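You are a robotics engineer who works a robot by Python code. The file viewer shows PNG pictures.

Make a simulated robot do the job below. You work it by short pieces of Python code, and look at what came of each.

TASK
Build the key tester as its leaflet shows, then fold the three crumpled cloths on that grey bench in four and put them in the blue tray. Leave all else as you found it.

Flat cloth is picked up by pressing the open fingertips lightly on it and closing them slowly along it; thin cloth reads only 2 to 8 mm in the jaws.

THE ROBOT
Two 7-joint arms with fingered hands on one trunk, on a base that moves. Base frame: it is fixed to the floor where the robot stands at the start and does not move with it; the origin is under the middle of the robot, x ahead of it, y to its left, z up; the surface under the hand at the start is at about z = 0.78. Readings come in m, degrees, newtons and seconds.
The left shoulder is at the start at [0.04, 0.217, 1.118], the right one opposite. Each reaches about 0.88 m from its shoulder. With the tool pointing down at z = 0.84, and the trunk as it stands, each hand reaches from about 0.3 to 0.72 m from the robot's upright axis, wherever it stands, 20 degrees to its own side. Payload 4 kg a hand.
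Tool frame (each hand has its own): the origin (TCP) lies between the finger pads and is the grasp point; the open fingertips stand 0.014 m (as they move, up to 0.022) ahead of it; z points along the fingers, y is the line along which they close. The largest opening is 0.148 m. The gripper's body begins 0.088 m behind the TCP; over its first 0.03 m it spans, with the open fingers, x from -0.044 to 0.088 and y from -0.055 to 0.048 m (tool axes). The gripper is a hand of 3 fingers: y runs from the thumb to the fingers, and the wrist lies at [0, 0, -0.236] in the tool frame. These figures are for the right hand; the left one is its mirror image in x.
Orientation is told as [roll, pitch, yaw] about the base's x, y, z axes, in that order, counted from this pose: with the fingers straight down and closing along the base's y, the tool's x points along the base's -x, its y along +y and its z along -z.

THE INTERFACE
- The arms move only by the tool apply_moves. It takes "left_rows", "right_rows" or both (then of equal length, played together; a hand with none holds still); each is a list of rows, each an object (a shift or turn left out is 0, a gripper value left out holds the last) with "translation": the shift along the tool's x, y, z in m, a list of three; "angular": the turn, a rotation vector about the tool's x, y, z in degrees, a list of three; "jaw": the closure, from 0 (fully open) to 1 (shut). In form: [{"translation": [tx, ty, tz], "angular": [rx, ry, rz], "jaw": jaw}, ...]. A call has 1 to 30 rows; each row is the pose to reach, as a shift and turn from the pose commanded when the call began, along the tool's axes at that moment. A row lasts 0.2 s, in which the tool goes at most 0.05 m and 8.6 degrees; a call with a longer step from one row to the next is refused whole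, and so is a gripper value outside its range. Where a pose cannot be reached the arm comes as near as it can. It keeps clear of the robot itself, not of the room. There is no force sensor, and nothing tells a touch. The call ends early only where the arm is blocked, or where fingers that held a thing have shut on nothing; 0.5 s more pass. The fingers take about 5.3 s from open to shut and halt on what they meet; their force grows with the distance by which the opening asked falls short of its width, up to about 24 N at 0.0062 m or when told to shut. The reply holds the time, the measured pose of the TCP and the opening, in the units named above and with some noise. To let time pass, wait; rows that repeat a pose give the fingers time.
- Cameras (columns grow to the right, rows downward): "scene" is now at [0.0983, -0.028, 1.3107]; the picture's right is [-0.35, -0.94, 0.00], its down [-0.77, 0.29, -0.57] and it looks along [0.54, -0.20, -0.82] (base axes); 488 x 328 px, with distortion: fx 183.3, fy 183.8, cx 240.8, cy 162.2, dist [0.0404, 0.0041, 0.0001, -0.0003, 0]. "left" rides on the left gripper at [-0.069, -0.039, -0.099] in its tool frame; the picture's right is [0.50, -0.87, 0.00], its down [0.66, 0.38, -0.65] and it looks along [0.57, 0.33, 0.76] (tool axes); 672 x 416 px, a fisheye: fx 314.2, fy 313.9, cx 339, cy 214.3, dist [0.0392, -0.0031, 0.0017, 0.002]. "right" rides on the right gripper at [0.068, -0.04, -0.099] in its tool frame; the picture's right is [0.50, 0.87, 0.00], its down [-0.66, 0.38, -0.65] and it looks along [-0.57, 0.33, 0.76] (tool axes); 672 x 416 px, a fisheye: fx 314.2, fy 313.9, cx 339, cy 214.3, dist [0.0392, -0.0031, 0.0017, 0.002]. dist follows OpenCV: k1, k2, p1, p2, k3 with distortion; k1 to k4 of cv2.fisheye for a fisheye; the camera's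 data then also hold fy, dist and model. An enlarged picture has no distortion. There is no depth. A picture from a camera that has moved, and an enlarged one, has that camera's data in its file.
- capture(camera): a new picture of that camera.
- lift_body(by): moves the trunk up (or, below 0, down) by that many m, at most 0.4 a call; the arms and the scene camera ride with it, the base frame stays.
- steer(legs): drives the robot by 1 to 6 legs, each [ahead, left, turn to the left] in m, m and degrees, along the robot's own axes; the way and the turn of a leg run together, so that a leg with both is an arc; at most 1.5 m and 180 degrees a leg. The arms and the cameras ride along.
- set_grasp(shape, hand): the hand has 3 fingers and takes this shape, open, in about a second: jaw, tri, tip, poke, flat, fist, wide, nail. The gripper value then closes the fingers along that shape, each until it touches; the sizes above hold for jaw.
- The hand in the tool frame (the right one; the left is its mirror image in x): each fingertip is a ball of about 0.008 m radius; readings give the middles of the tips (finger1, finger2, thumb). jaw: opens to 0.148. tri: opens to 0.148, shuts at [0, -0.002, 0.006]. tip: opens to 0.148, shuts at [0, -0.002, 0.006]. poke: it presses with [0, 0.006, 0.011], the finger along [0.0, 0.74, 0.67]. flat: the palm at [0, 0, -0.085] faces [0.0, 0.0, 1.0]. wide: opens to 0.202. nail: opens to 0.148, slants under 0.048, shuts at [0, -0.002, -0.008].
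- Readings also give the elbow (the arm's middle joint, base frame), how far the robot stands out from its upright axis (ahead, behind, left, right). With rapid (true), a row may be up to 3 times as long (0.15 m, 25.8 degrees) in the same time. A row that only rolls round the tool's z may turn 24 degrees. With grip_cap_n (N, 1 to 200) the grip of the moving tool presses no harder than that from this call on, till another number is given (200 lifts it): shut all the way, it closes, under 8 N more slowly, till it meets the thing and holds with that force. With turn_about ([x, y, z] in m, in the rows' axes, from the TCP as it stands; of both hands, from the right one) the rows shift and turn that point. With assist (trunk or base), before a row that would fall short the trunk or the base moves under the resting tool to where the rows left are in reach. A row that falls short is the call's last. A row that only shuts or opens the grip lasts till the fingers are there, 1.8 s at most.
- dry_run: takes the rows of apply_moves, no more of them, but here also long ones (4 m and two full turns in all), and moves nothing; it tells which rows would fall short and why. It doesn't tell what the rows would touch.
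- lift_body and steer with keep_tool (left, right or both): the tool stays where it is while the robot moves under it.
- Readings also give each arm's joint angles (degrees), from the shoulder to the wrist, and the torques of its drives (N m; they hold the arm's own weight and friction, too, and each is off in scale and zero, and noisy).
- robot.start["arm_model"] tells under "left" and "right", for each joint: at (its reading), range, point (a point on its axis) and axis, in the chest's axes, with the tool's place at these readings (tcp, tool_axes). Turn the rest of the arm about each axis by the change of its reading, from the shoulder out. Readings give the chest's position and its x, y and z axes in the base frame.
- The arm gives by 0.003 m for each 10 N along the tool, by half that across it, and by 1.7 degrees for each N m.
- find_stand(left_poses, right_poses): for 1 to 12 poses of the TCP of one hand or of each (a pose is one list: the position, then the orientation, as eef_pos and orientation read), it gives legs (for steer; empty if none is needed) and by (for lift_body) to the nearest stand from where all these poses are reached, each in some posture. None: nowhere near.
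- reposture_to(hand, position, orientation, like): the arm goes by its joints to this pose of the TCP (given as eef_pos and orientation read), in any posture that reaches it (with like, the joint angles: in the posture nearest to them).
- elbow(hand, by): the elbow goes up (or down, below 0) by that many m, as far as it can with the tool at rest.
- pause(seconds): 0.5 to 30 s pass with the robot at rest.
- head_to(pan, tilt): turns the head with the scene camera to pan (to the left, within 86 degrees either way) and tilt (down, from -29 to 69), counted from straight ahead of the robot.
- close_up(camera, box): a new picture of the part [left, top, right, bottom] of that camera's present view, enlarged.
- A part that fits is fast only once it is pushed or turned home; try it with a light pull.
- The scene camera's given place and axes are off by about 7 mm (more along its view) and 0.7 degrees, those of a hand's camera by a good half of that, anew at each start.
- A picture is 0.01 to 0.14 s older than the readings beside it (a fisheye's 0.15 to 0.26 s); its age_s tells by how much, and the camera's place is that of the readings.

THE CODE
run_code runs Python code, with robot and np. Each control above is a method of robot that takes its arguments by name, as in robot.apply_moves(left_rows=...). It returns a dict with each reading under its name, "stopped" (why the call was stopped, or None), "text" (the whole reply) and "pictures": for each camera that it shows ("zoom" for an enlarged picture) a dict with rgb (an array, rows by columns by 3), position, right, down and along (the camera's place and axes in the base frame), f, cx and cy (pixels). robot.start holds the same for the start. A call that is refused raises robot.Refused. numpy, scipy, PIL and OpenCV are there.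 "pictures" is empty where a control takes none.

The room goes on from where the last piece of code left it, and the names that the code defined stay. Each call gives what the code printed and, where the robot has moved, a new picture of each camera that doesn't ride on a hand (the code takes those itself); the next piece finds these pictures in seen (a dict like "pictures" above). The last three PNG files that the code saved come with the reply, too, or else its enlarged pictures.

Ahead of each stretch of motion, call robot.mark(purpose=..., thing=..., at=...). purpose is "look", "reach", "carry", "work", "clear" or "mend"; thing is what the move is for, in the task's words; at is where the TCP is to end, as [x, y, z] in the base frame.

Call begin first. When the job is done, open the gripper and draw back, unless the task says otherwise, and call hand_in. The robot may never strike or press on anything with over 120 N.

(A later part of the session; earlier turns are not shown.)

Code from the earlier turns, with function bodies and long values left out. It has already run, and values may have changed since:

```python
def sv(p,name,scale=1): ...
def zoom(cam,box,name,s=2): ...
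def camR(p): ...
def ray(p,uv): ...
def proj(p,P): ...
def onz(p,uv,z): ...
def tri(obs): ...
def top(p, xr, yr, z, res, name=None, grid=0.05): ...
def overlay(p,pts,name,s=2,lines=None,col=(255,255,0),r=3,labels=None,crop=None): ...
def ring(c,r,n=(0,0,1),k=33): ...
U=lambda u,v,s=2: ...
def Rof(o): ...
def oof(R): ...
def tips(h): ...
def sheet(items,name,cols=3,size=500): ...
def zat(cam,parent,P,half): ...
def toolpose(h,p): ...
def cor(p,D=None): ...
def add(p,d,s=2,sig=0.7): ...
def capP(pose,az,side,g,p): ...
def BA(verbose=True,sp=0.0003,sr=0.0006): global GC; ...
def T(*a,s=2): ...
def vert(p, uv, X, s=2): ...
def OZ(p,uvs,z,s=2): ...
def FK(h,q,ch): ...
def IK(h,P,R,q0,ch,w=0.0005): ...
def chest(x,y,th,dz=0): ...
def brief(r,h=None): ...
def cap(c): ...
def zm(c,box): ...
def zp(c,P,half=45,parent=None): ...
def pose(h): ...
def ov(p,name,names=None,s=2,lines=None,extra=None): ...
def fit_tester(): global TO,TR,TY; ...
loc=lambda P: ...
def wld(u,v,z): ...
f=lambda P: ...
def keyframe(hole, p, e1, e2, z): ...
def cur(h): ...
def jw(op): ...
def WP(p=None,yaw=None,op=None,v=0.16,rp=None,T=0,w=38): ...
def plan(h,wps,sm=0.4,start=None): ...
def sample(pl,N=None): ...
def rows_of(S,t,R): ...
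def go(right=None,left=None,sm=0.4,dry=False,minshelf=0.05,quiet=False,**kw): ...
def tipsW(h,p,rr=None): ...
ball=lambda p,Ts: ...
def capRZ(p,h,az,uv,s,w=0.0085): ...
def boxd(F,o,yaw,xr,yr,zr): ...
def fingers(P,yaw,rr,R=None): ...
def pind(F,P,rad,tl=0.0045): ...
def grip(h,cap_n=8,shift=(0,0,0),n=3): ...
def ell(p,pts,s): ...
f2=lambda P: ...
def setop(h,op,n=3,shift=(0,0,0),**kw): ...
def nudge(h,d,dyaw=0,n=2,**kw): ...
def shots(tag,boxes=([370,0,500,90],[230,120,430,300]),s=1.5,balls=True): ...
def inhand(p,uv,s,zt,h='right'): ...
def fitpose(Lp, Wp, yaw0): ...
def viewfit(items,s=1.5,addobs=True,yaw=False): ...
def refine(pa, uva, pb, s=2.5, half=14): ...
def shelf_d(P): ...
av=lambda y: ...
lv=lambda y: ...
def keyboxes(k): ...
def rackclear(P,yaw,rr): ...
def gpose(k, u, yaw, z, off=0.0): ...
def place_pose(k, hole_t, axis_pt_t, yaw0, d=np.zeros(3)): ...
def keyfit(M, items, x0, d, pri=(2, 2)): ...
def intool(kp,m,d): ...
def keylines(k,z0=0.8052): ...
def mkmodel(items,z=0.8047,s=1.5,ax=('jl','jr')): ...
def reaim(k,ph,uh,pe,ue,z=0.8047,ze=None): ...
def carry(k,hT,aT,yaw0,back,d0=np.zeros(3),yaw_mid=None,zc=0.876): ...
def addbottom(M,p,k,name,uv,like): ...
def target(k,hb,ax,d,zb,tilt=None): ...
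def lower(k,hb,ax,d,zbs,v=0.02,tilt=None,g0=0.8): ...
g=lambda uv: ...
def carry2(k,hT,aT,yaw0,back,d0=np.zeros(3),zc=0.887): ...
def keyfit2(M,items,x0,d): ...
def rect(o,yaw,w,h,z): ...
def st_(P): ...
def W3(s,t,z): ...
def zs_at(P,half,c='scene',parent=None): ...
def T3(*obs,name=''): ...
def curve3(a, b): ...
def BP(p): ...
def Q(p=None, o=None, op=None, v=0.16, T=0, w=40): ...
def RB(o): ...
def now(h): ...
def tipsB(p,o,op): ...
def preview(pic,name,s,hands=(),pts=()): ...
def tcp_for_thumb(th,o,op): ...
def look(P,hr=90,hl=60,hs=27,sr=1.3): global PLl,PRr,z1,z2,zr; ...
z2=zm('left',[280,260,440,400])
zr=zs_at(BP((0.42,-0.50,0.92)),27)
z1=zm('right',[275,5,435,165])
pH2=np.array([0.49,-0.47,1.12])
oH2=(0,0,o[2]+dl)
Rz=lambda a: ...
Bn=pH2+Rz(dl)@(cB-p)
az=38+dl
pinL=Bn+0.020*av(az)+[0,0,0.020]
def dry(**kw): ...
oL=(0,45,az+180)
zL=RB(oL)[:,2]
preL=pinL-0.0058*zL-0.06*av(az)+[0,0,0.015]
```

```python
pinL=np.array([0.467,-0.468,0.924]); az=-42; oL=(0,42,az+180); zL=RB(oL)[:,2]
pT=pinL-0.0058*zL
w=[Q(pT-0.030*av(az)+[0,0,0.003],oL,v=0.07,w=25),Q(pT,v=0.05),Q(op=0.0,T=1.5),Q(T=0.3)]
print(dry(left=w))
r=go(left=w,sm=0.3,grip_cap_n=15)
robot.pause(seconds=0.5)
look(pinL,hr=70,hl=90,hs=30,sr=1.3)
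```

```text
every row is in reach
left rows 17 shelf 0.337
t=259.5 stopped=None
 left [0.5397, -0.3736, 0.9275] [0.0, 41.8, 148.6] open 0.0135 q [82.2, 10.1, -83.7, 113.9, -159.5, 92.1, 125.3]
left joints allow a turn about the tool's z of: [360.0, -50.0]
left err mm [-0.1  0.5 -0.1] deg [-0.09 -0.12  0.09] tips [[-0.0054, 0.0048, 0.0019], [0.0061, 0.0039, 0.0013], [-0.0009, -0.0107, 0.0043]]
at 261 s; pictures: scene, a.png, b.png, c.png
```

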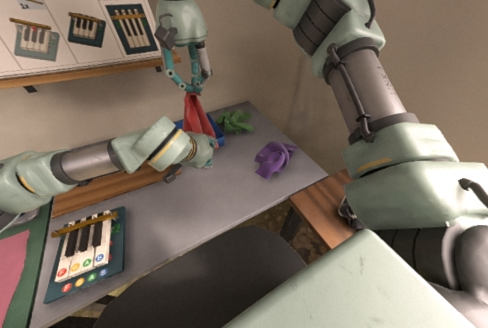

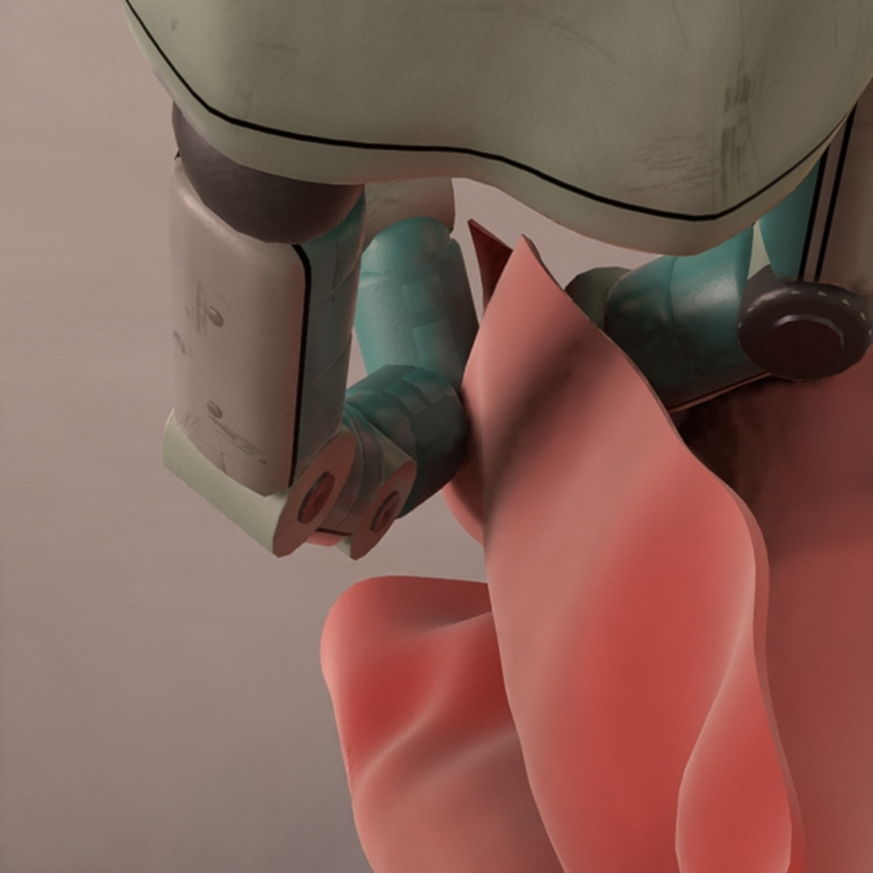

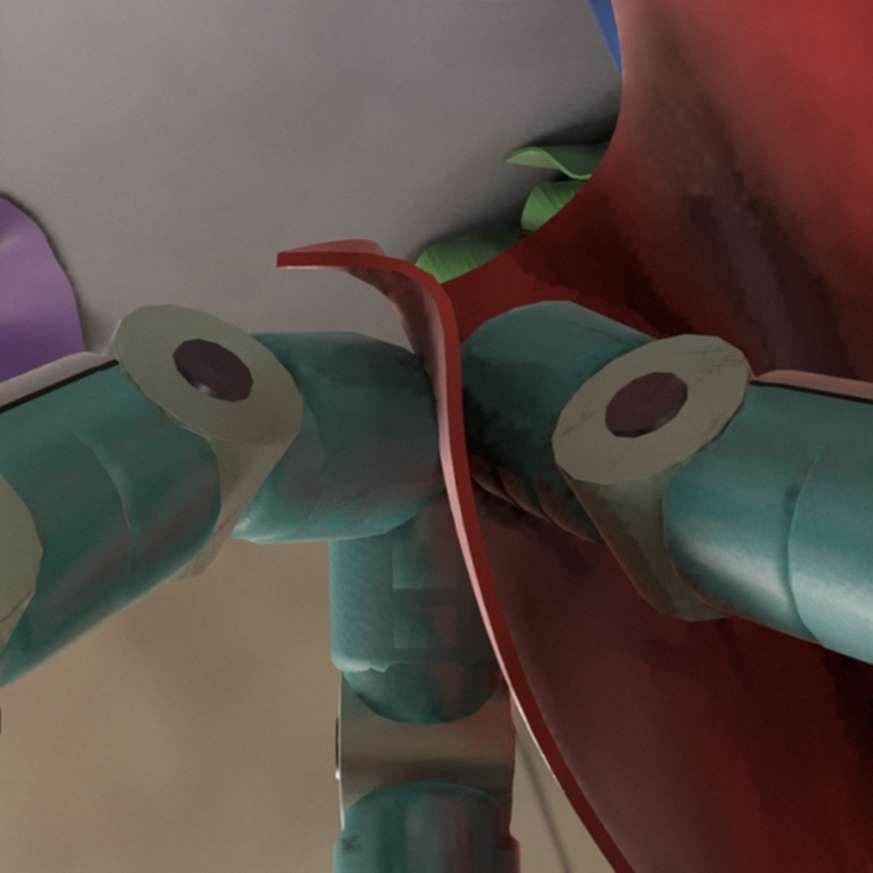

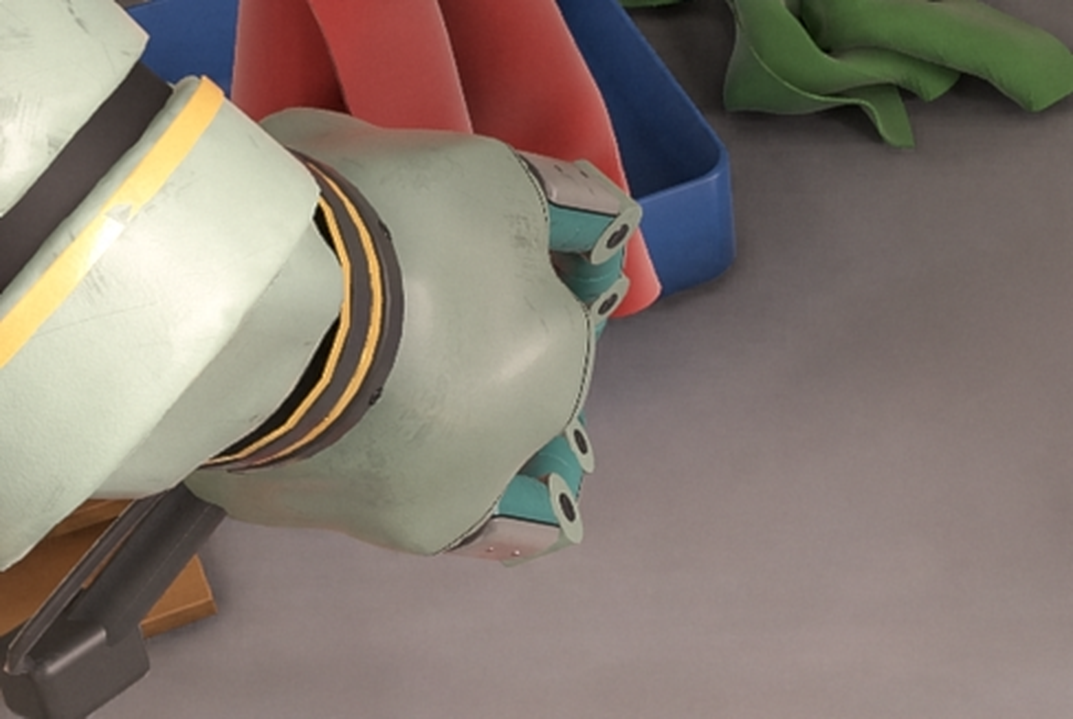

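```python
def tipc(h):
    p,o=now(h); return p+RB(o)@np.array([0,-0.001,0.003])
def Qt(pt,o,**k): return Q(np.array(pt)-RB(o)@np.array([0,-0.001,0.003]),o,**k)
a0,b0=tipc('right'),tipc('left'); oa0,ob0=now('right')[1],now('left')[1]; print(a0,b0,np.linalg.norm(a0-b0))
m0=(a0+b0)/2; m1=np.array([0.385,-0.42,1.04]); u0=(a0-b0)/np.linalg.norm(a0-b0); u1=np.array([0,-1.,0]); Ls_=0.186
oa1=np.array([0,0,-35.]); ob1=np.array([0,0,95.])
wr=[];wl=[]
for f in np.linspace(0,1,7)[1:]:
    u=u0*np.sin((1-f)*np.pi/2)+u1*np.sin(f*np.pi/2); u/=np.linalg.norm(u); m=m0+(m1-m0)*f+[0,0,0.02*np.sin(np.pi*f)]
    wr.append(Qt(m+u*Ls_/2,oa0+(oa1-oa0)*f,T=0.5,v=1)); wl.append(Qt(m-u*Ls_/2,ob0+(ob1-ob0)*f,T=0.5,v=1))
s_=dry(right=wr,left=wl); print(s_)
if s_.startswith('every'):
    robot.mark(purpose='work',thing='red cloth',at=BP(m1).tolist())
    r=go(right=wr,left=wl)
    robot.pause(seconds=1.0)
    look(m1-[0,0,0.12],hr='full',hl='full',hs=65)
```

```text
[ 0.4887 -0.4701  1.1166] [ 0.4662 -0.4654  0.9259] 0.19206061912548159
every row is in reach
left rows 17 shelf 0.293
right rows 17 shelf 0.195
t=269.1 stopped=None
 left [0.4365, -0.2529, 1.0428] [0.2, 0.1, 105.4] open 0.0110 q [111.3, 15.4, -86.4, 103.1, -106.2, 115.2, 55.7]
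 right [0.4721, -0.4331, 1.0427] [0.3, -0.2, -24.8] open 0.0138 q [100.7, 39.5, -71.6, 115.0, -125.2, 139.4, 151.7]
left joints allow a turn about the tool's z of: [230.0, -140.0]
right joints allow a turn about the tool's z of: [30.0, -330.0]
left err mm [ 1.  -1.   0.1] deg [ 0.04  0.1  -0.09] tips [[-0.0052, 0.0034, 0.0031], [0.0049, 0.004, 0.0012], [-0.0009, -0.0107, 0.0043]]
right err mm [-0.   0.5 -0.1] deg [ 0.28 -0.26 -0.29] tips [[0.0082, 0.0022, 0.0023], [-0.0079, 0.0054, 0.0028], [-0.0002, -0.0109, 0.0039]]
at 271 s; pictures: scene, a.png, b.png, c.png
```

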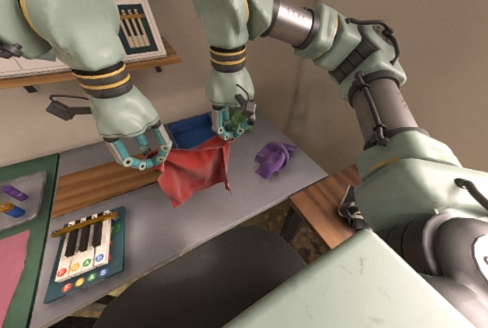

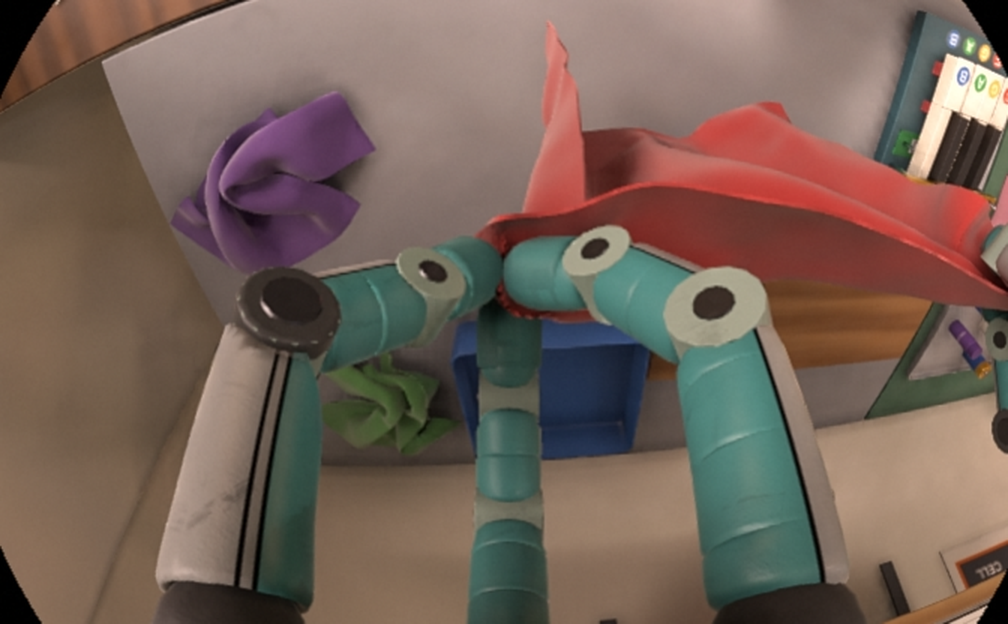

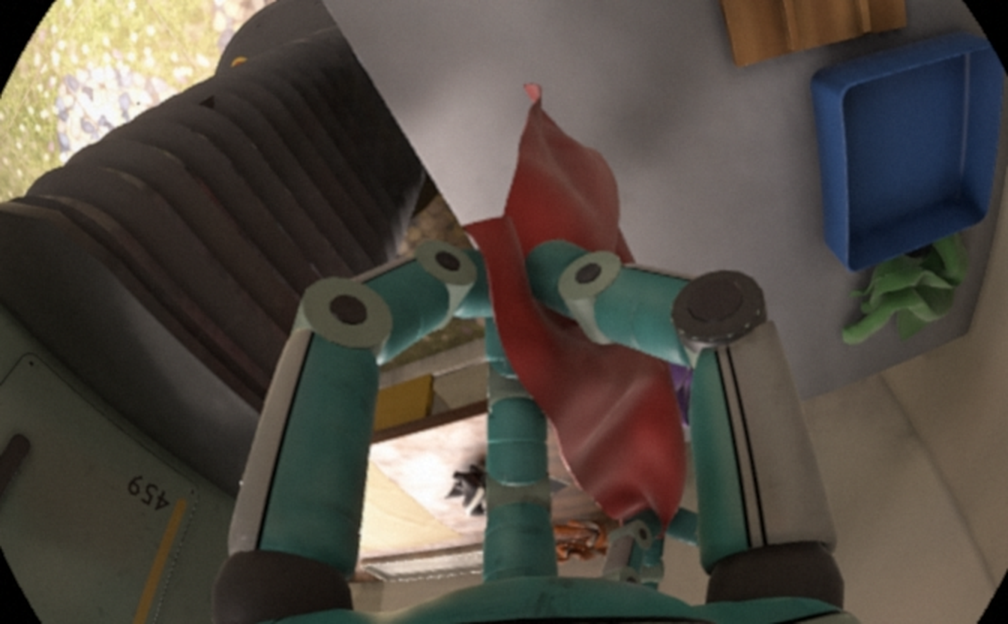

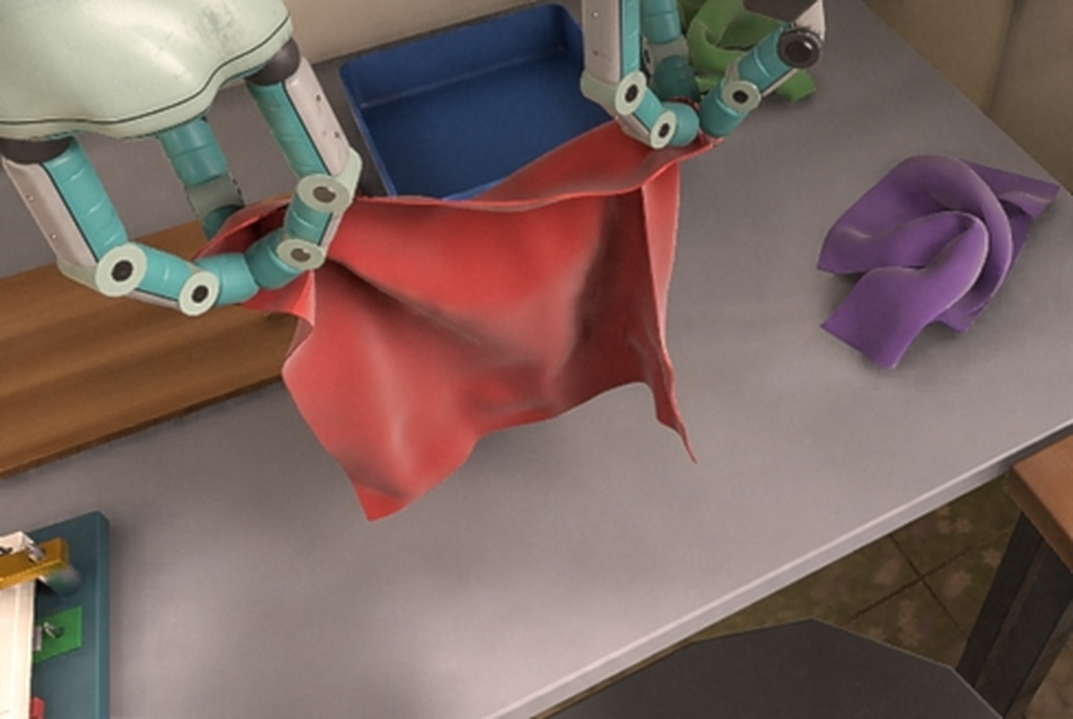

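```python
cD=T3((zr,2.2,(695,462)),(z1,1.5,(549,19)),name='D')
cC=T3((zr,2.2,(368,521)),(z2,1.5,(527,85)),name='C')
T3((zr,2.2,(645,383)),(z1,1.5,(590,130)),name='bend')
T3((zr,2.2,(480,440)),(z1,1.5,(692,135)),name='mid')
T3((zr,2.2,(243,305)),(z2,1.5,(463,227)),name='Btip')
print(tipc('right'),tipc('left'))
za=zm('right',[330,0,560,160]); sv(za,'a.png',1.5)
```

```text
D [ 0.3372 -0.4832  0.8485] err mm [0.1 0.1]
C [ 0.3972 -0.3211  0.8308] err mm [1.5 1.5]
bend [ 0.3937 -0.4712  0.8664] err mm [10.2 10.2]
mid [ 0.4187 -0.3871  0.8299] err mm [1.3 1.3]
Btip [ 0.3763 -0.3159  1.0234] err mm [5.5 5.5]
[ 0.3851 -0.5125  1.04  ] [ 0.3857 -0.3281  1.0401]
at 274 s; pictures: a.png
```

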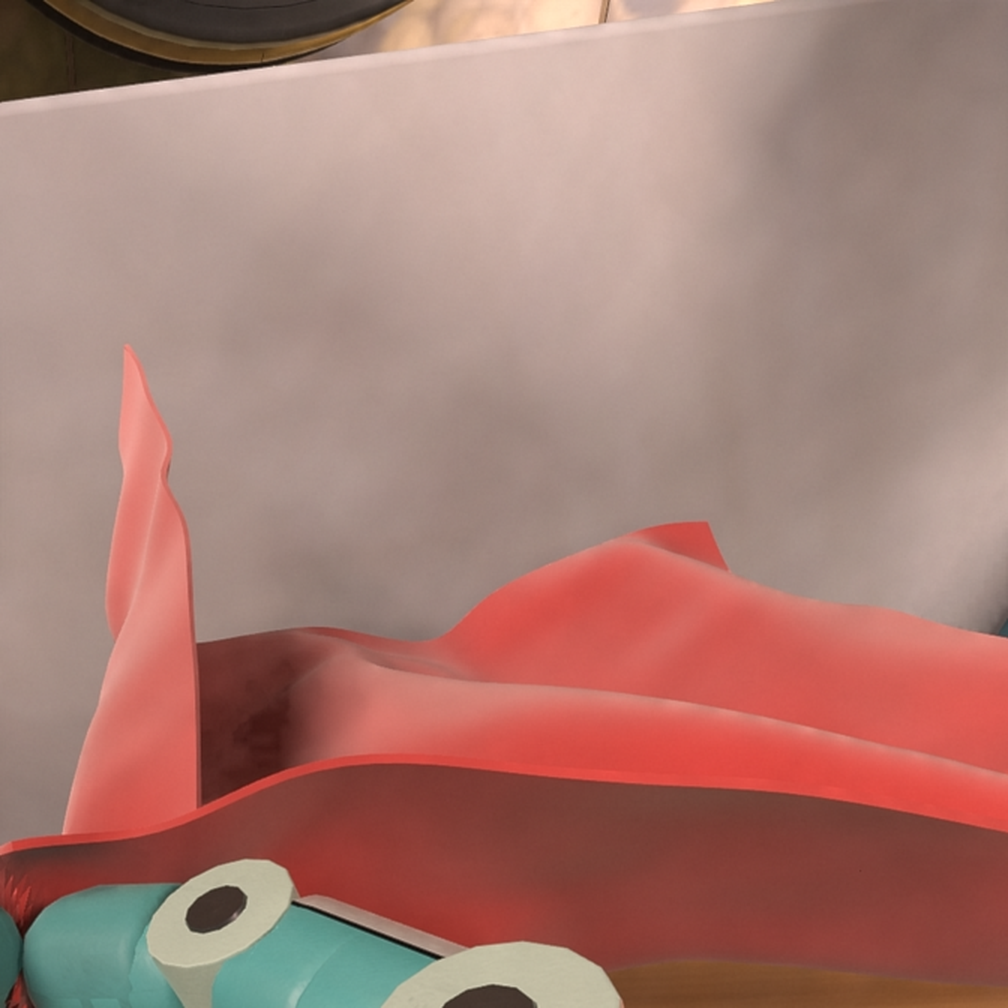

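```python
def pair(seq,oa,ob,L=0.186):
    # seq: (s,t_mid,z_right,z_left,T)
    wr=[];wl=[]
    for s,t,za,zb,T in seq:
        h=np.sqrt(L*L-(za-zb)**2)/2
        wr.append(Qt((s,t-h,za),oa,T=T,v=0.22)); wl.append(Qt((s,t+h,zb),ob,T=T,v=0.22))
    return dict(right=wr,left=wl)
oa1=np.array([0,0,-40.]); ob1=np.array([0,0,95.])
kw=pair([(0.53,-0.475,1.01,1.035,1.6),(0.545,-0.475,0.966,0.998,0.8),(0.515,-0.425,0.953,0.985,1.0)],oa1,ob1)
s_=dry(**kw); print(s_)
if s_.startswith('every'):
    r=go(**kw)
    robot.pause(seconds=0.5)
    look((0.52,-0.43,0.86),hr='full',hl='full',hs=50)
```

```text
every row is in reach
left rows 19 shelf 0.143
right rows 19 shelf 0.153
t=280.6 stopped=None
 left [0.5646, -0.2345, 0.987] [0.1, 0.1, 105.4] open 0.0110 q [106.4, 8.7, -97.0, 74.7, -108.5, 109.3, 34.5]
 right [0.6001, -0.4132, 0.9554] [-0.4, 0.2, -29.2] open 0.0138 q [93.2, 32.7, -80.7, 88.6, -132.4, 126.6, 141.3]
left joints allow a turn about the tool's z of: [200.0, -160.0]
right joints allow a turn about the tool's z of: [50.0, -320.0]
left err mm [-0.1  0.2 -0.9] deg [ 0.02  0.1  -0.08] tips [[-0.0052, 0.0034, 0.0031], [0.0049, 0.004, 0.0012], [-0.0009, -0.0107, 0.0043]]
right err mm [-0.6  0.2 -0.6] deg [-0.39  0.28  0.38] tips [[0.0082, 0.0022, 0.0023], [-0.0079, 0.0054, 0.0028], [-0.0002, -0.0109, 0.0039]]
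at 282 s; pictures: scene, a.png, b.png, c.png
```

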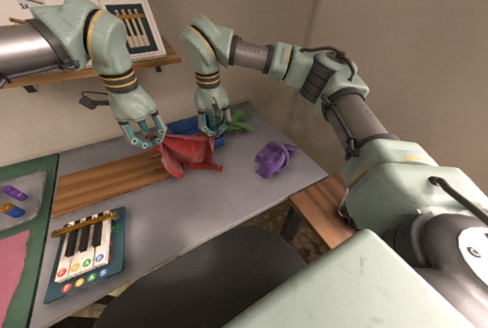

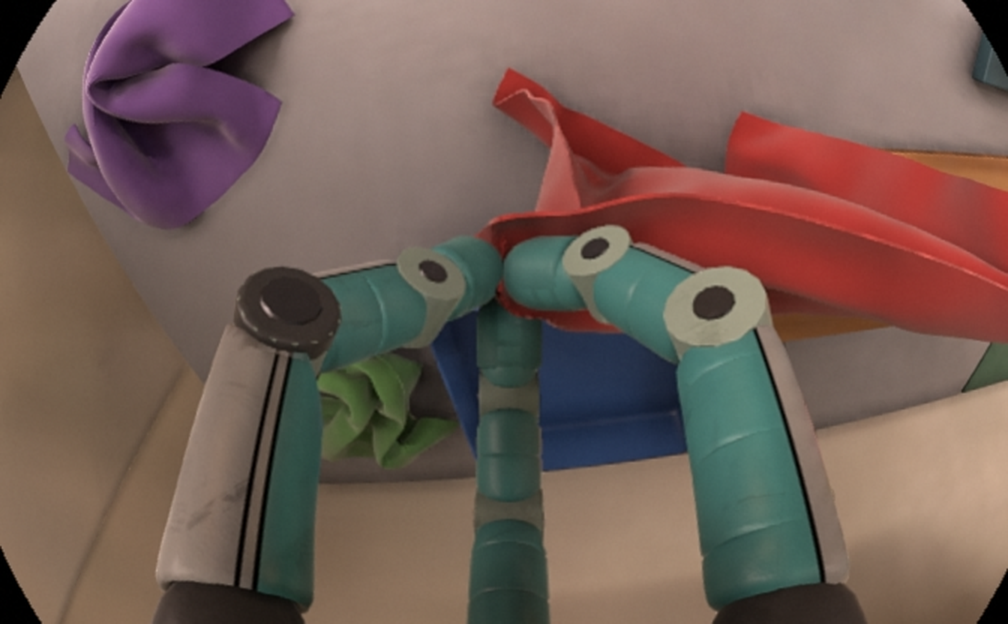

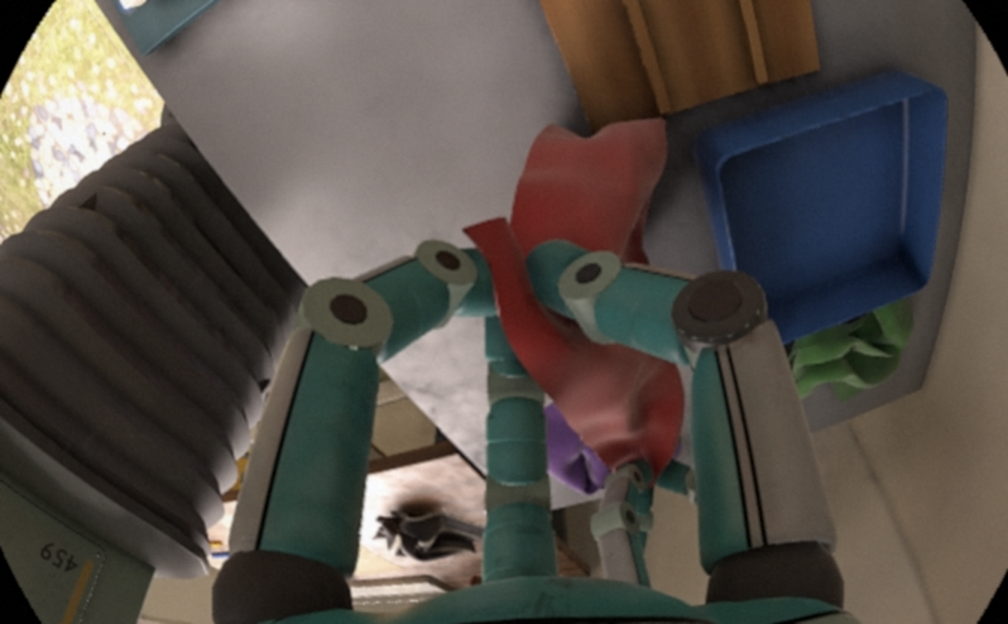

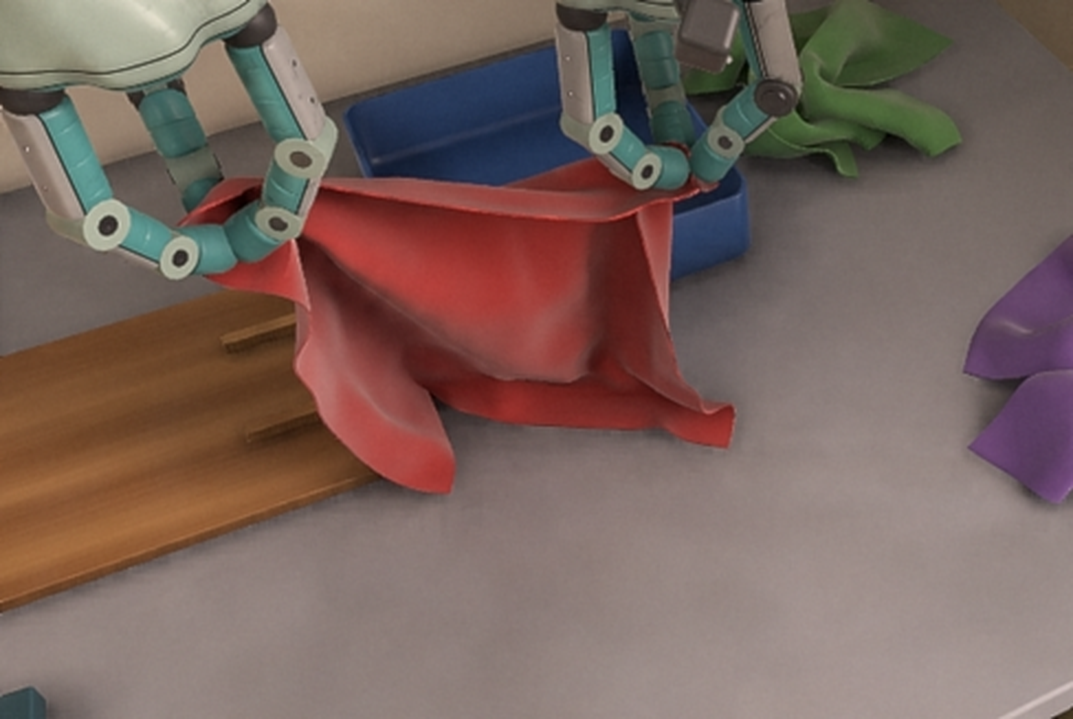

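```python
kw=pair([(0.48,-0.435,1.02,1.025,0.8),(0.335,-0.44,1.02,1.02,1.2),(0.335,-0.44,1.0,1.0,0.5),(0.40,-0.44,0.965,0.965,0.7),(0.585,-0.44,0.86,0.86,1.6)],np.array([0,0,-32.]),ob1,L=0.19)
s_=dry(**kw); print(s_)
if s_.startswith('every'):
    r=go(**kw)
    robot.pause(seconds=0.5)
    look((0.48,-0.44,0.80),hr='full',hl='full',hs=42)
```

```text
every row is in reach
left rows 26 shelf 0.1
right rows 26 shelf 0.103
t=291.0 stopped=None
 left [0.6359, -0.2328, 0.8622] [0.2, 0.1, 105.4] open 0.0109 q [93.1, -0.6, -101.7, 50.0, -110.7, 99.6, 23.8]
 right [0.6732, -0.4186, 0.8637] [0.1, -0.1, -22.0] open 0.0138 q [84.5, 27.2, -81.5, 68.6, -135.0, 114.4, 125.6]
left joints allow a turn about the tool's z of: [190.0, -160.0]
right joints allow a turn about the tool's z of: [60.0, -300.0]
left err mm [ 0.3  0.4 -0.5] deg [ 0.06  0.05 -0.09] tips [[-0.0057, 0.0025, 0.0021], [0.0049, 0.004, 0.0012], [-0.0009, -0.0107, 0.0043]]
right err mm [0.3 0.  0.8] deg [ 0.11 -0.16 -0.46] tips [[0.0082, 0.0022, 0.0023], [-0.0079, 0.0054, 0.0028], [-0.0002, -0.0109, 0.0039]]
at 293 s; pictures: scene, a.png, b.png, c.png
```

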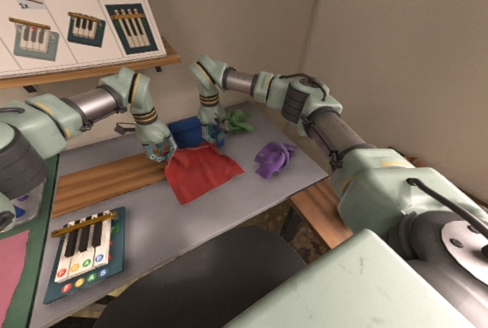

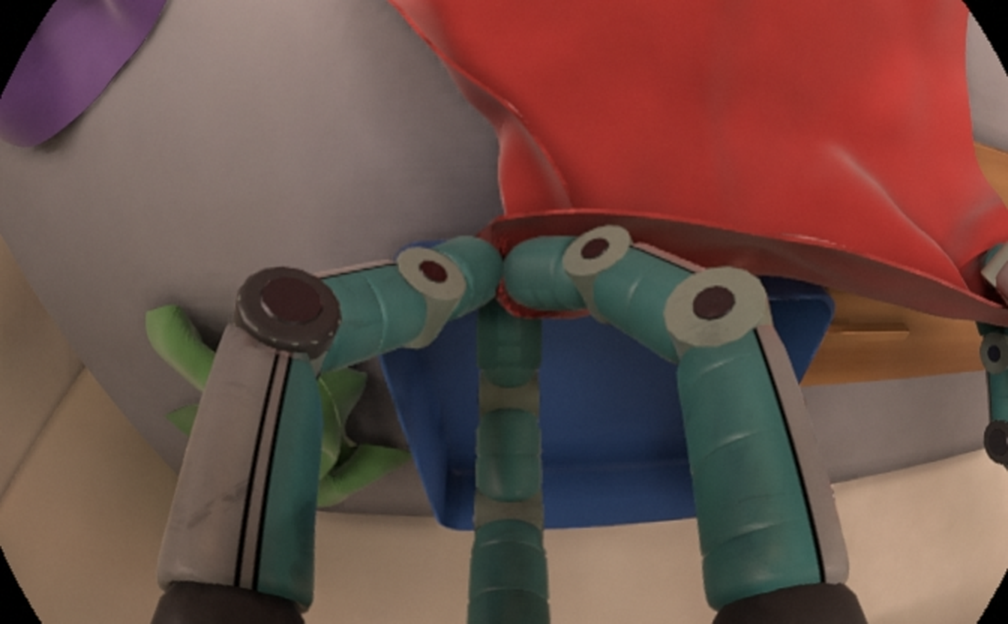

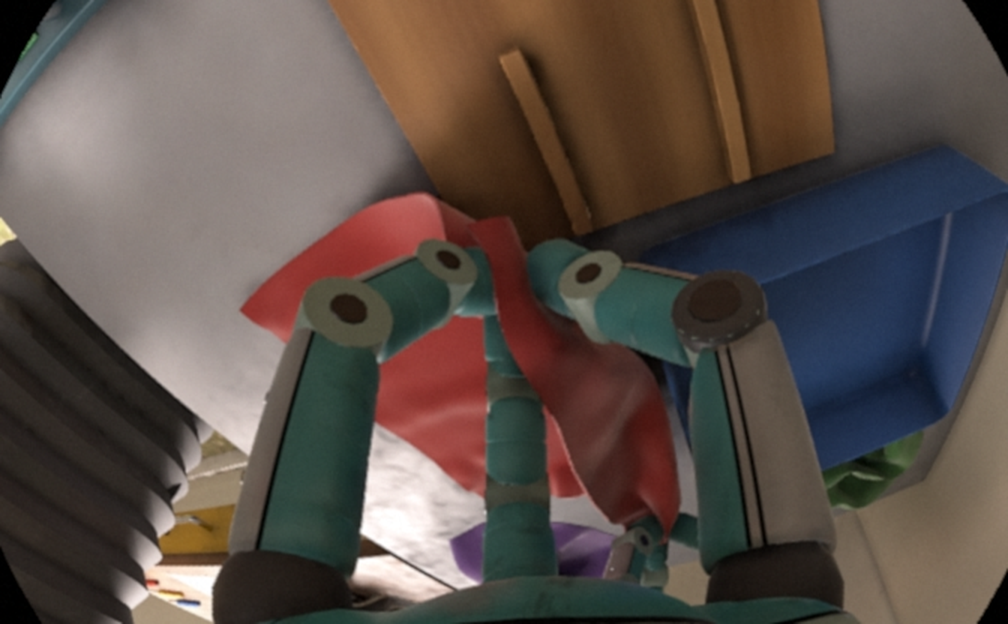

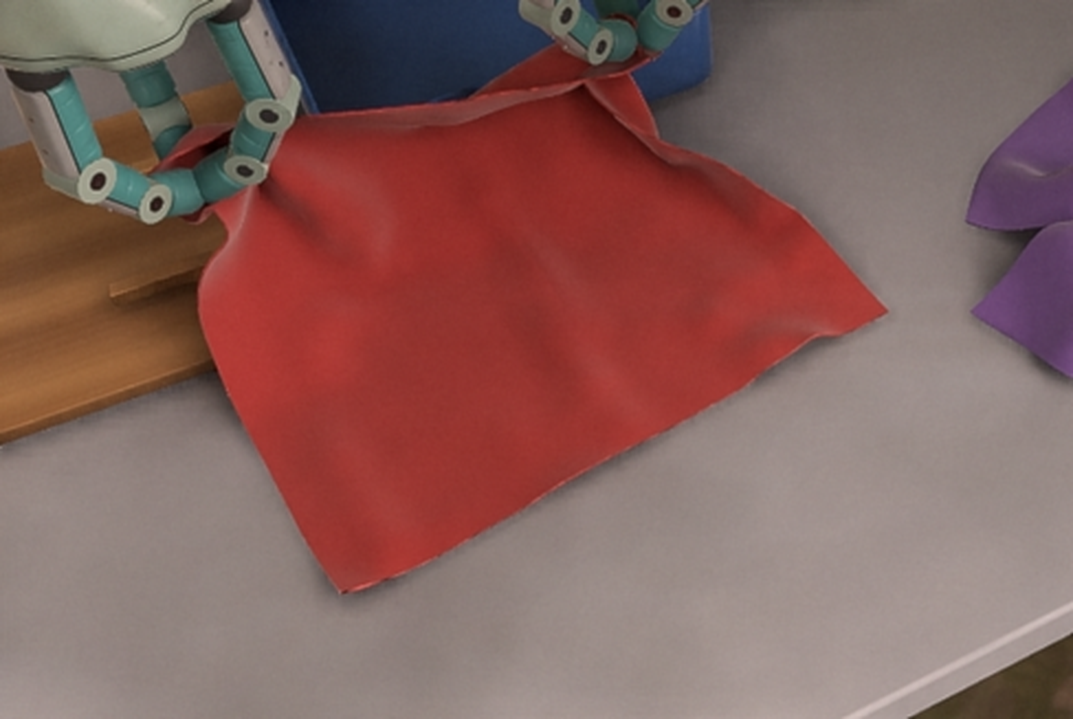

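```python
def OB(p,uvs,z=0.7825,s=2.2): return st_(OZ(p,uvs,z,s))
cC,cD=OB(zr,[(343,595),(888,312)]); print(cC,cD,np.linalg.norm(cC-cD))
T3((zr,2.2,(343,595)),(z2,1.5,(240,310)),name='C')
print(OB(zr,[(280,490),(230,400),(800,212),(560,487),(700,412)]))
print(tipc('right'),tipc('left'))
za=zm('left',[280,120,400,240]); sv(za,'a.png',1.2)
zb_=zm('right',[280,110,400,230]); sv(zb_,'b.png',1.2)
```

```text
[ 0.4233 -0.3402  0.7825] [ 0.4462 -0.5885  0.7825] 0.24934310474745028
C [ 0.4212 -0.3406  0.7858] err mm [0.1 0.1]
[[ 0.4808 -0.3313  0.7825]
 [ 0.5342 -0.3244  0.7825]
 [ 0.5171 -0.5815  0.7825]
 [ 0.4296 -0.4299  0.7825]
 [ 0.4365 -0.4942  0.7825]]
[ 0.5852 -0.535   0.8609] [ 0.5852 -0.3446  0.8597]
at 296 s; pictures: a.png, b.png
```

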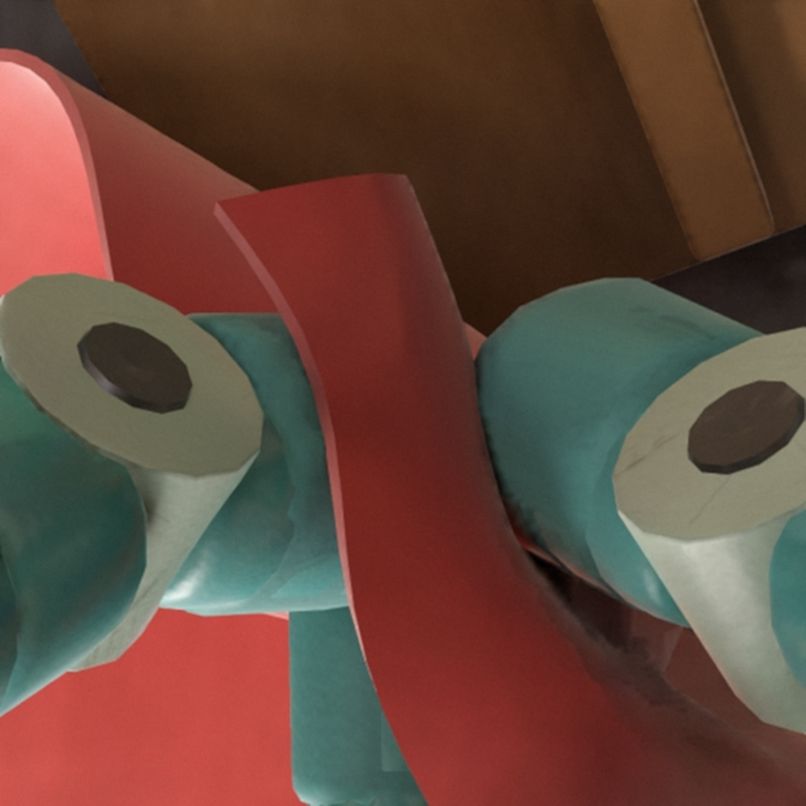

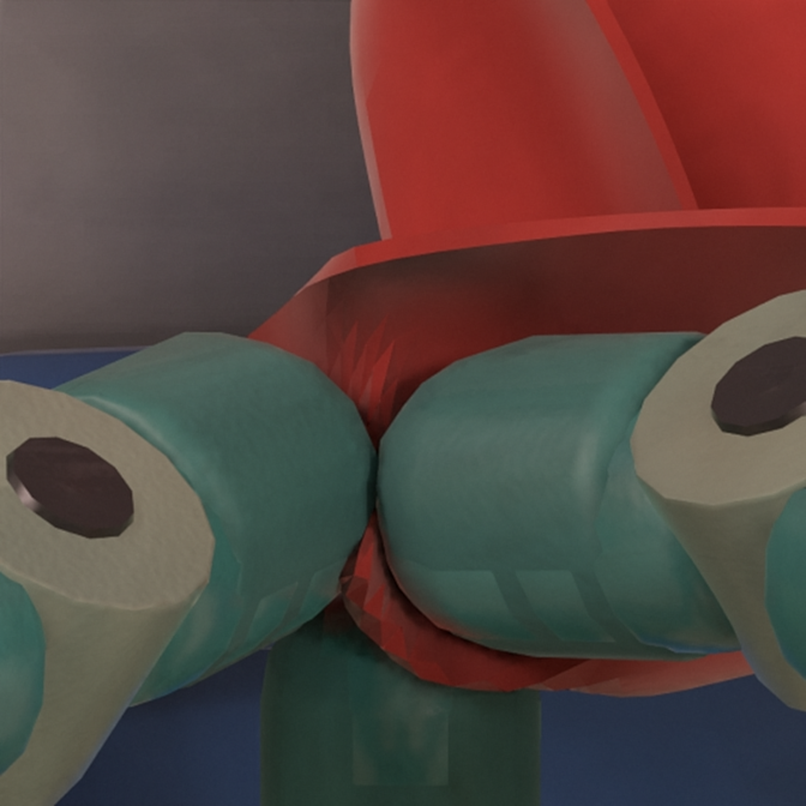

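```python
cC=np.array([0.422,-0.3404,0.7825]); e1=(cD-cC)/np.linalg.norm(cD-cC); e2=np.array([-e1[1],e1[0],0]); ang=np.degrees(np.arctan2(e2[1],e2[0])); print(e1,e2,ang)
tL=cC+0.022*e1+0.028*e2; tR=cD-0.034*e1+0.026*e2; tL[2]=tR[2]=0.808
a0,b0=tipc('right'),tipc('left'); oa=np.array([0,0,-38.]); ob=np.array([0,0,95.])
wr=[];wl=[]
for f,z,T_ in((0.25,0.866,0.6),(0.6,0.852,0.6),(0.88,0.827,0.6),(1,0.808,0.5)):
    a=a0+(tR-a0)*f; b=b0+(tL-b0)*f; a[2]=b[2]=z; wr.append(Qt(a,oa,T=T_)); wl.append(Qt(b,ob,T=T_))
s_=dry(right=wr,left=wl); print(s_,tL,tR)
if s_.startswith('every'):
    robot.mark(purpose='work',thing='red cloth',at=BP(tR).tolist())
    r=go(right=wr,left=wl)
    robot.pause(seconds=0.5)
    look((0.48,-0.46,0.80),hr='full',hl='full',hs=36)
```

```text
[ 0.0972 -0.9953  0.    ] [0.9953 0.0972 0.    ] 5.577628802934635
every row is in reach [ 0.452  -0.3596  0.808 ] [ 0.4688 -0.5522  0.808 ]
left rows 14 shelf 0.102
right rows 14 shelf 0.106
t=301.8 stopped=None
 left [0.5062, -0.2718, 0.8111] [0.1, 0.0, 105.9] open 0.0109 q [87.9, 8.9, -99.6, 90.8, -121.4, 95.9, 58.4]
 right [0.5622, -0.4576, 0.8103] [0.2, 0.0, -27.4] open 0.0138 q [73.4, 41.8, -78.0, 102.0, -139.7, 113.8, 149.0]
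left joints allow a turn about the tool's z of: [230.0, -140.0]
right joints allow a turn about the tool's z of: [40.0, -340.0]
left err mm [-1.5  0.1  0.1] deg [-0.06  0.    0.38] tips [[-0.0057, 0.0025, 0.0021], [0.0053, 0.0052, 0.0024], [-0.0009, -0.0107, 0.0043]]
right err mm [ 0.4 -0.7 -0.7] deg [ 0.23 -0.07  0.15] tips [[0.0082, 0.0022, 0.0023], [-0.0079, 0.0054, 0.0028], [-0.0002, -0.0109, 0.0039]]
at 303 s; pictures: scene, a.png, b.png, c.png
```

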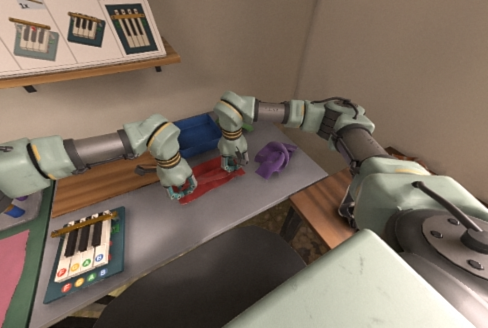

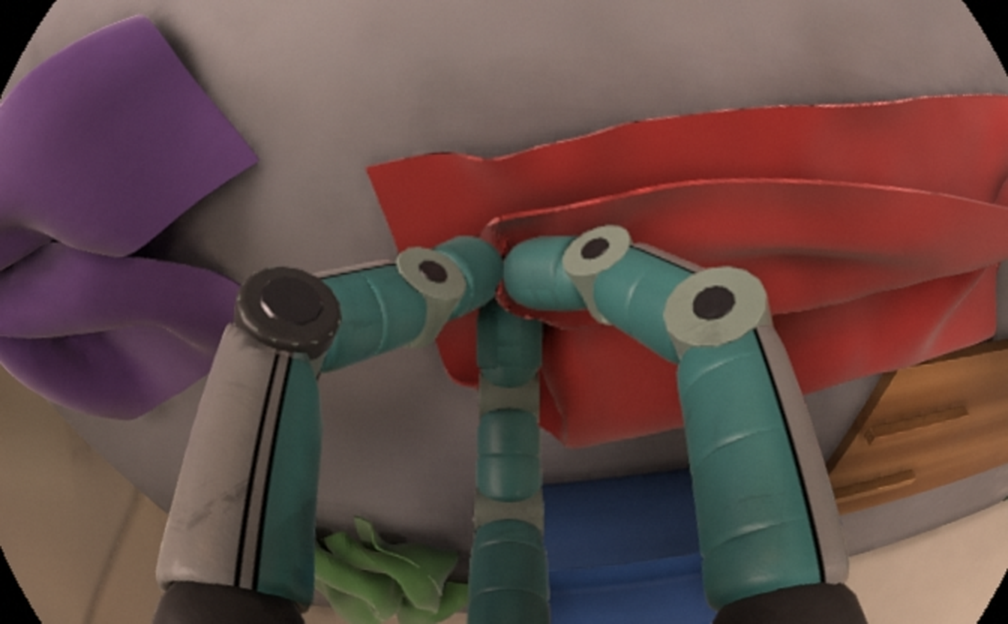

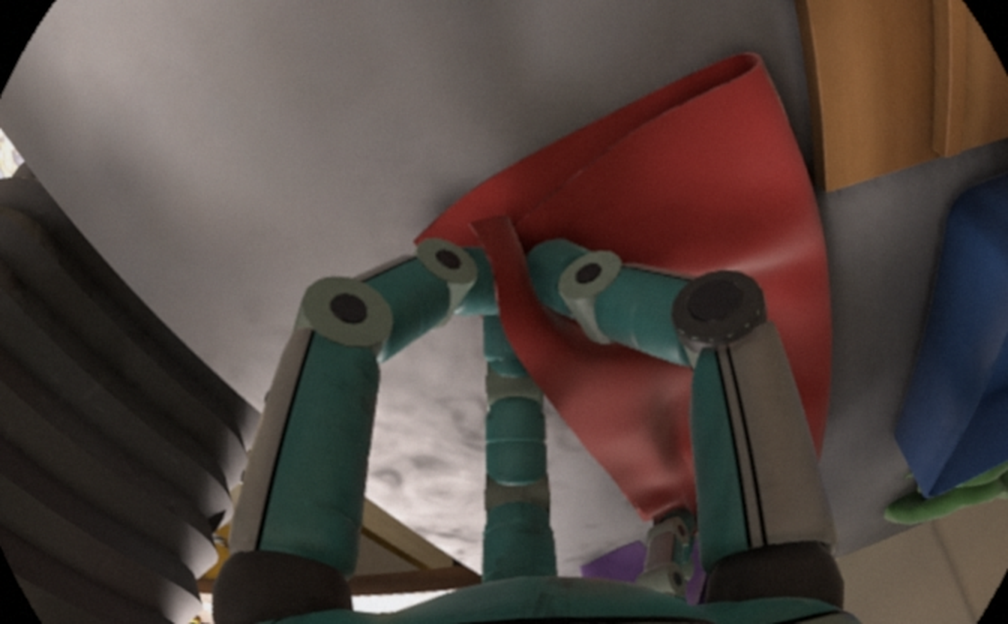

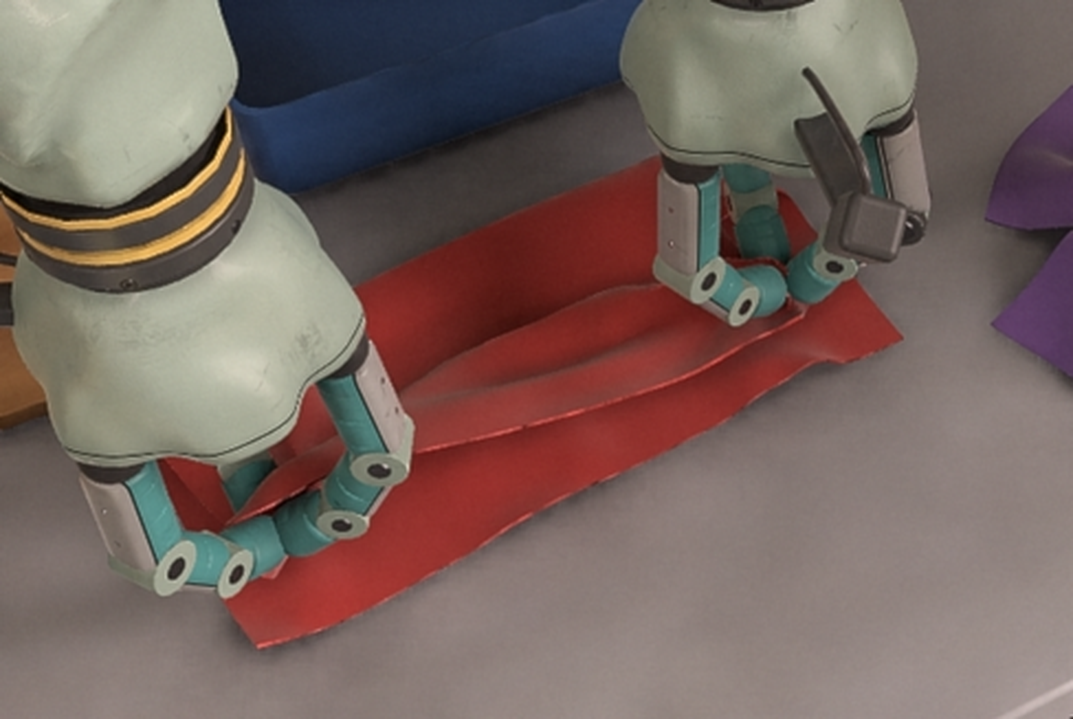

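```python
cC=T3((zr,2.2,(258,649)),(z2,1.5,(414,242)),name='C'); cD=T3((zr,2.2,(903,339)),(z1,1.5,(367,168)),name='D')
print('crease',OB(z2,[(755,53),(795,130),(825,250)],0.788,1.5),OB(z1,[(570,445),(700,415),(880,372)],0.788,1.5),OB(zr,[(360,288),(500,218),(650,158)],0.788))
_=curve3((z1,1.5,[(492,220),(560,205),(650,187),(760,178),(870,183),(960,196)]),(zr,2.2,[(808,305),(800,320),(760,342),(700,372),(620,398),(520,428),(420,450),(380,460)]))
print(tipc('right'),tipc('left'))
```

```text
C [ 0.4218 -0.3407  0.7878] err mm [0.2 0.2]
D [ 0.4389 -0.5881  0.7821] err mm [0. 0.]
crease [[ 0.5349 -0.3245  0.788 ]
 [ 0.5432 -0.3508  0.788 ]
 [ 0.5514 -0.4002  0.788 ]] [[ 0.5723 -0.5386  0.788 ]
 [ 0.5613 -0.4809  0.788 ]
 [ 0.5515 -0.3887  0.788 ]] [[ 0.5528 -0.4172  0.788 ]
 [ 0.5615 -0.4765  0.788 ]
 [ 0.5638 -0.5414  0.788 ]]
(492, 220) [[0.455, -0.554, 0.795]]
(560, 205) [[0.449, -0.536, 0.801]]
(650, 187) [[0.445, -0.515, 0.804]]
(760, 178) [[0.441, -0.49, 0.812]]
(870, 183) [[0.441, -0.46, 0.816]]
(960, 196) [[0.442, -0.431, 0.821]]
[ 0.4691 -0.5531  0.8074] [ 0.4506 -0.359   0.8082]
at 306 s; pictures: none, as the robot has not moved
```

```python
pr,oa=now('right'); pl,ob=now('left')
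R1_=np.array([0.459,-0.554,0.7975]); L1_=np.array([0.447,-0.360,0.800])
wr=[Q(R1_,T=0.7),Q(R1_+0.010*e1,op=0.032,T=1.3),Q(T=0.2)]
wl=[Q(L1_,T=0.7),Q(L1_+[-0.017,0,0],op=0.04,T=1.3,v=1),Q(T=0.1)]
r=go(right=wr,left=wl,sm=0.3)
robot.mark(purpose='clear',thing='red cloth',at=BP(R1_+[0,-0.01,0.06]).tolist())
r=go(right=[Q(R1_+0.010*e1+[0,0,0.025],v=0.06),Q(R1_+[0.02,-0.04,0.075],(0,0,-15),v=0.12)],left=[Q(L1_+[-0.02,0,0.025],v=0.06),Q(L1_+[0.0,0.05,0.09],v=0.12)])
robot.pause(seconds=0.5)
look((0.48,-0.46,0.80),hr='full',hl='full',hs=36)
```

```text
left rows 13 shelf 0.241
right rows 13 shelf 0.228
t=311.5 stopped=None
 left [0.4871, -0.2761, 0.7994] [0.0, 0.0, 105.8] open 0.0394 q [86.6, 9.3, -100.0, 94.8, -123.4, 95.4, 62.6]
 right [0.5547, -0.4708, 0.7973] [0.2, 0.0, -27.4] open 0.0320 q [71.3, 43.9, -77.8, 103.8, -140.2, 112.3, 149.5]
left joints allow a turn about the tool's z of: [240.0, -130.0]
right joints allow a turn about the tool's z of: [40.0, -340.0]
left err mm [ 0.3 -0.1 -0.3] deg [-0.03  0.01 -0.01] tips [[-0.0239, 0.0135, 0.0062], [0.0241, 0.014, 0.006], [-0.0001, -0.0277, 0.0061]]
right err mm [-0.1  0.1 -0.2] deg [-0.   -0.01  0.01] tips [[0.0208, 0.0114, 0.0068], [-0.0202, 0.0121, 0.006], [0.0, -0.0236, 0.006]]
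left rows 8 shelf 0.237
right rows 8 shelf 0.224
t=313.4 stopped=None
 left [0.4946, -0.2238, 0.89] [0.1, 0.1, 105.8] open 0.0395 q [96.5, 17.0, -96.9, 98.6, -116.0, 101.2, 54.8]
 right [0.5787, -0.4969, 0.8731] [-0.1, 0.3, -4.6] open 0.0321 q [84.0, 46.6, -81.9, 100.1, -132.1, 116.0, 119.7]
left joints allow a turn about the tool's z of: [230.0, -150.0]
right joints allow a turn about the tool's z of: [70.0, -300.0]
left err mm [0.2 0.  0.3] deg [0.06 0.04 0.01] tips [[-0.0239, 0.0135, 0.0062], [0.0241, 0.014, 0.006], [-0.0001, -0.0277, 0.0061]]
right err mm [-0.2 -0.1  0.6] deg [-0.11  0.2  -0.11] tips [[0.0208, 0.0114, 0.0068], [-0.0202, 0.0121, 0.006], [0.0, -0.0236, 0.006]]
at 314 s; pictures: scene, a.png, b.png, c.png
```

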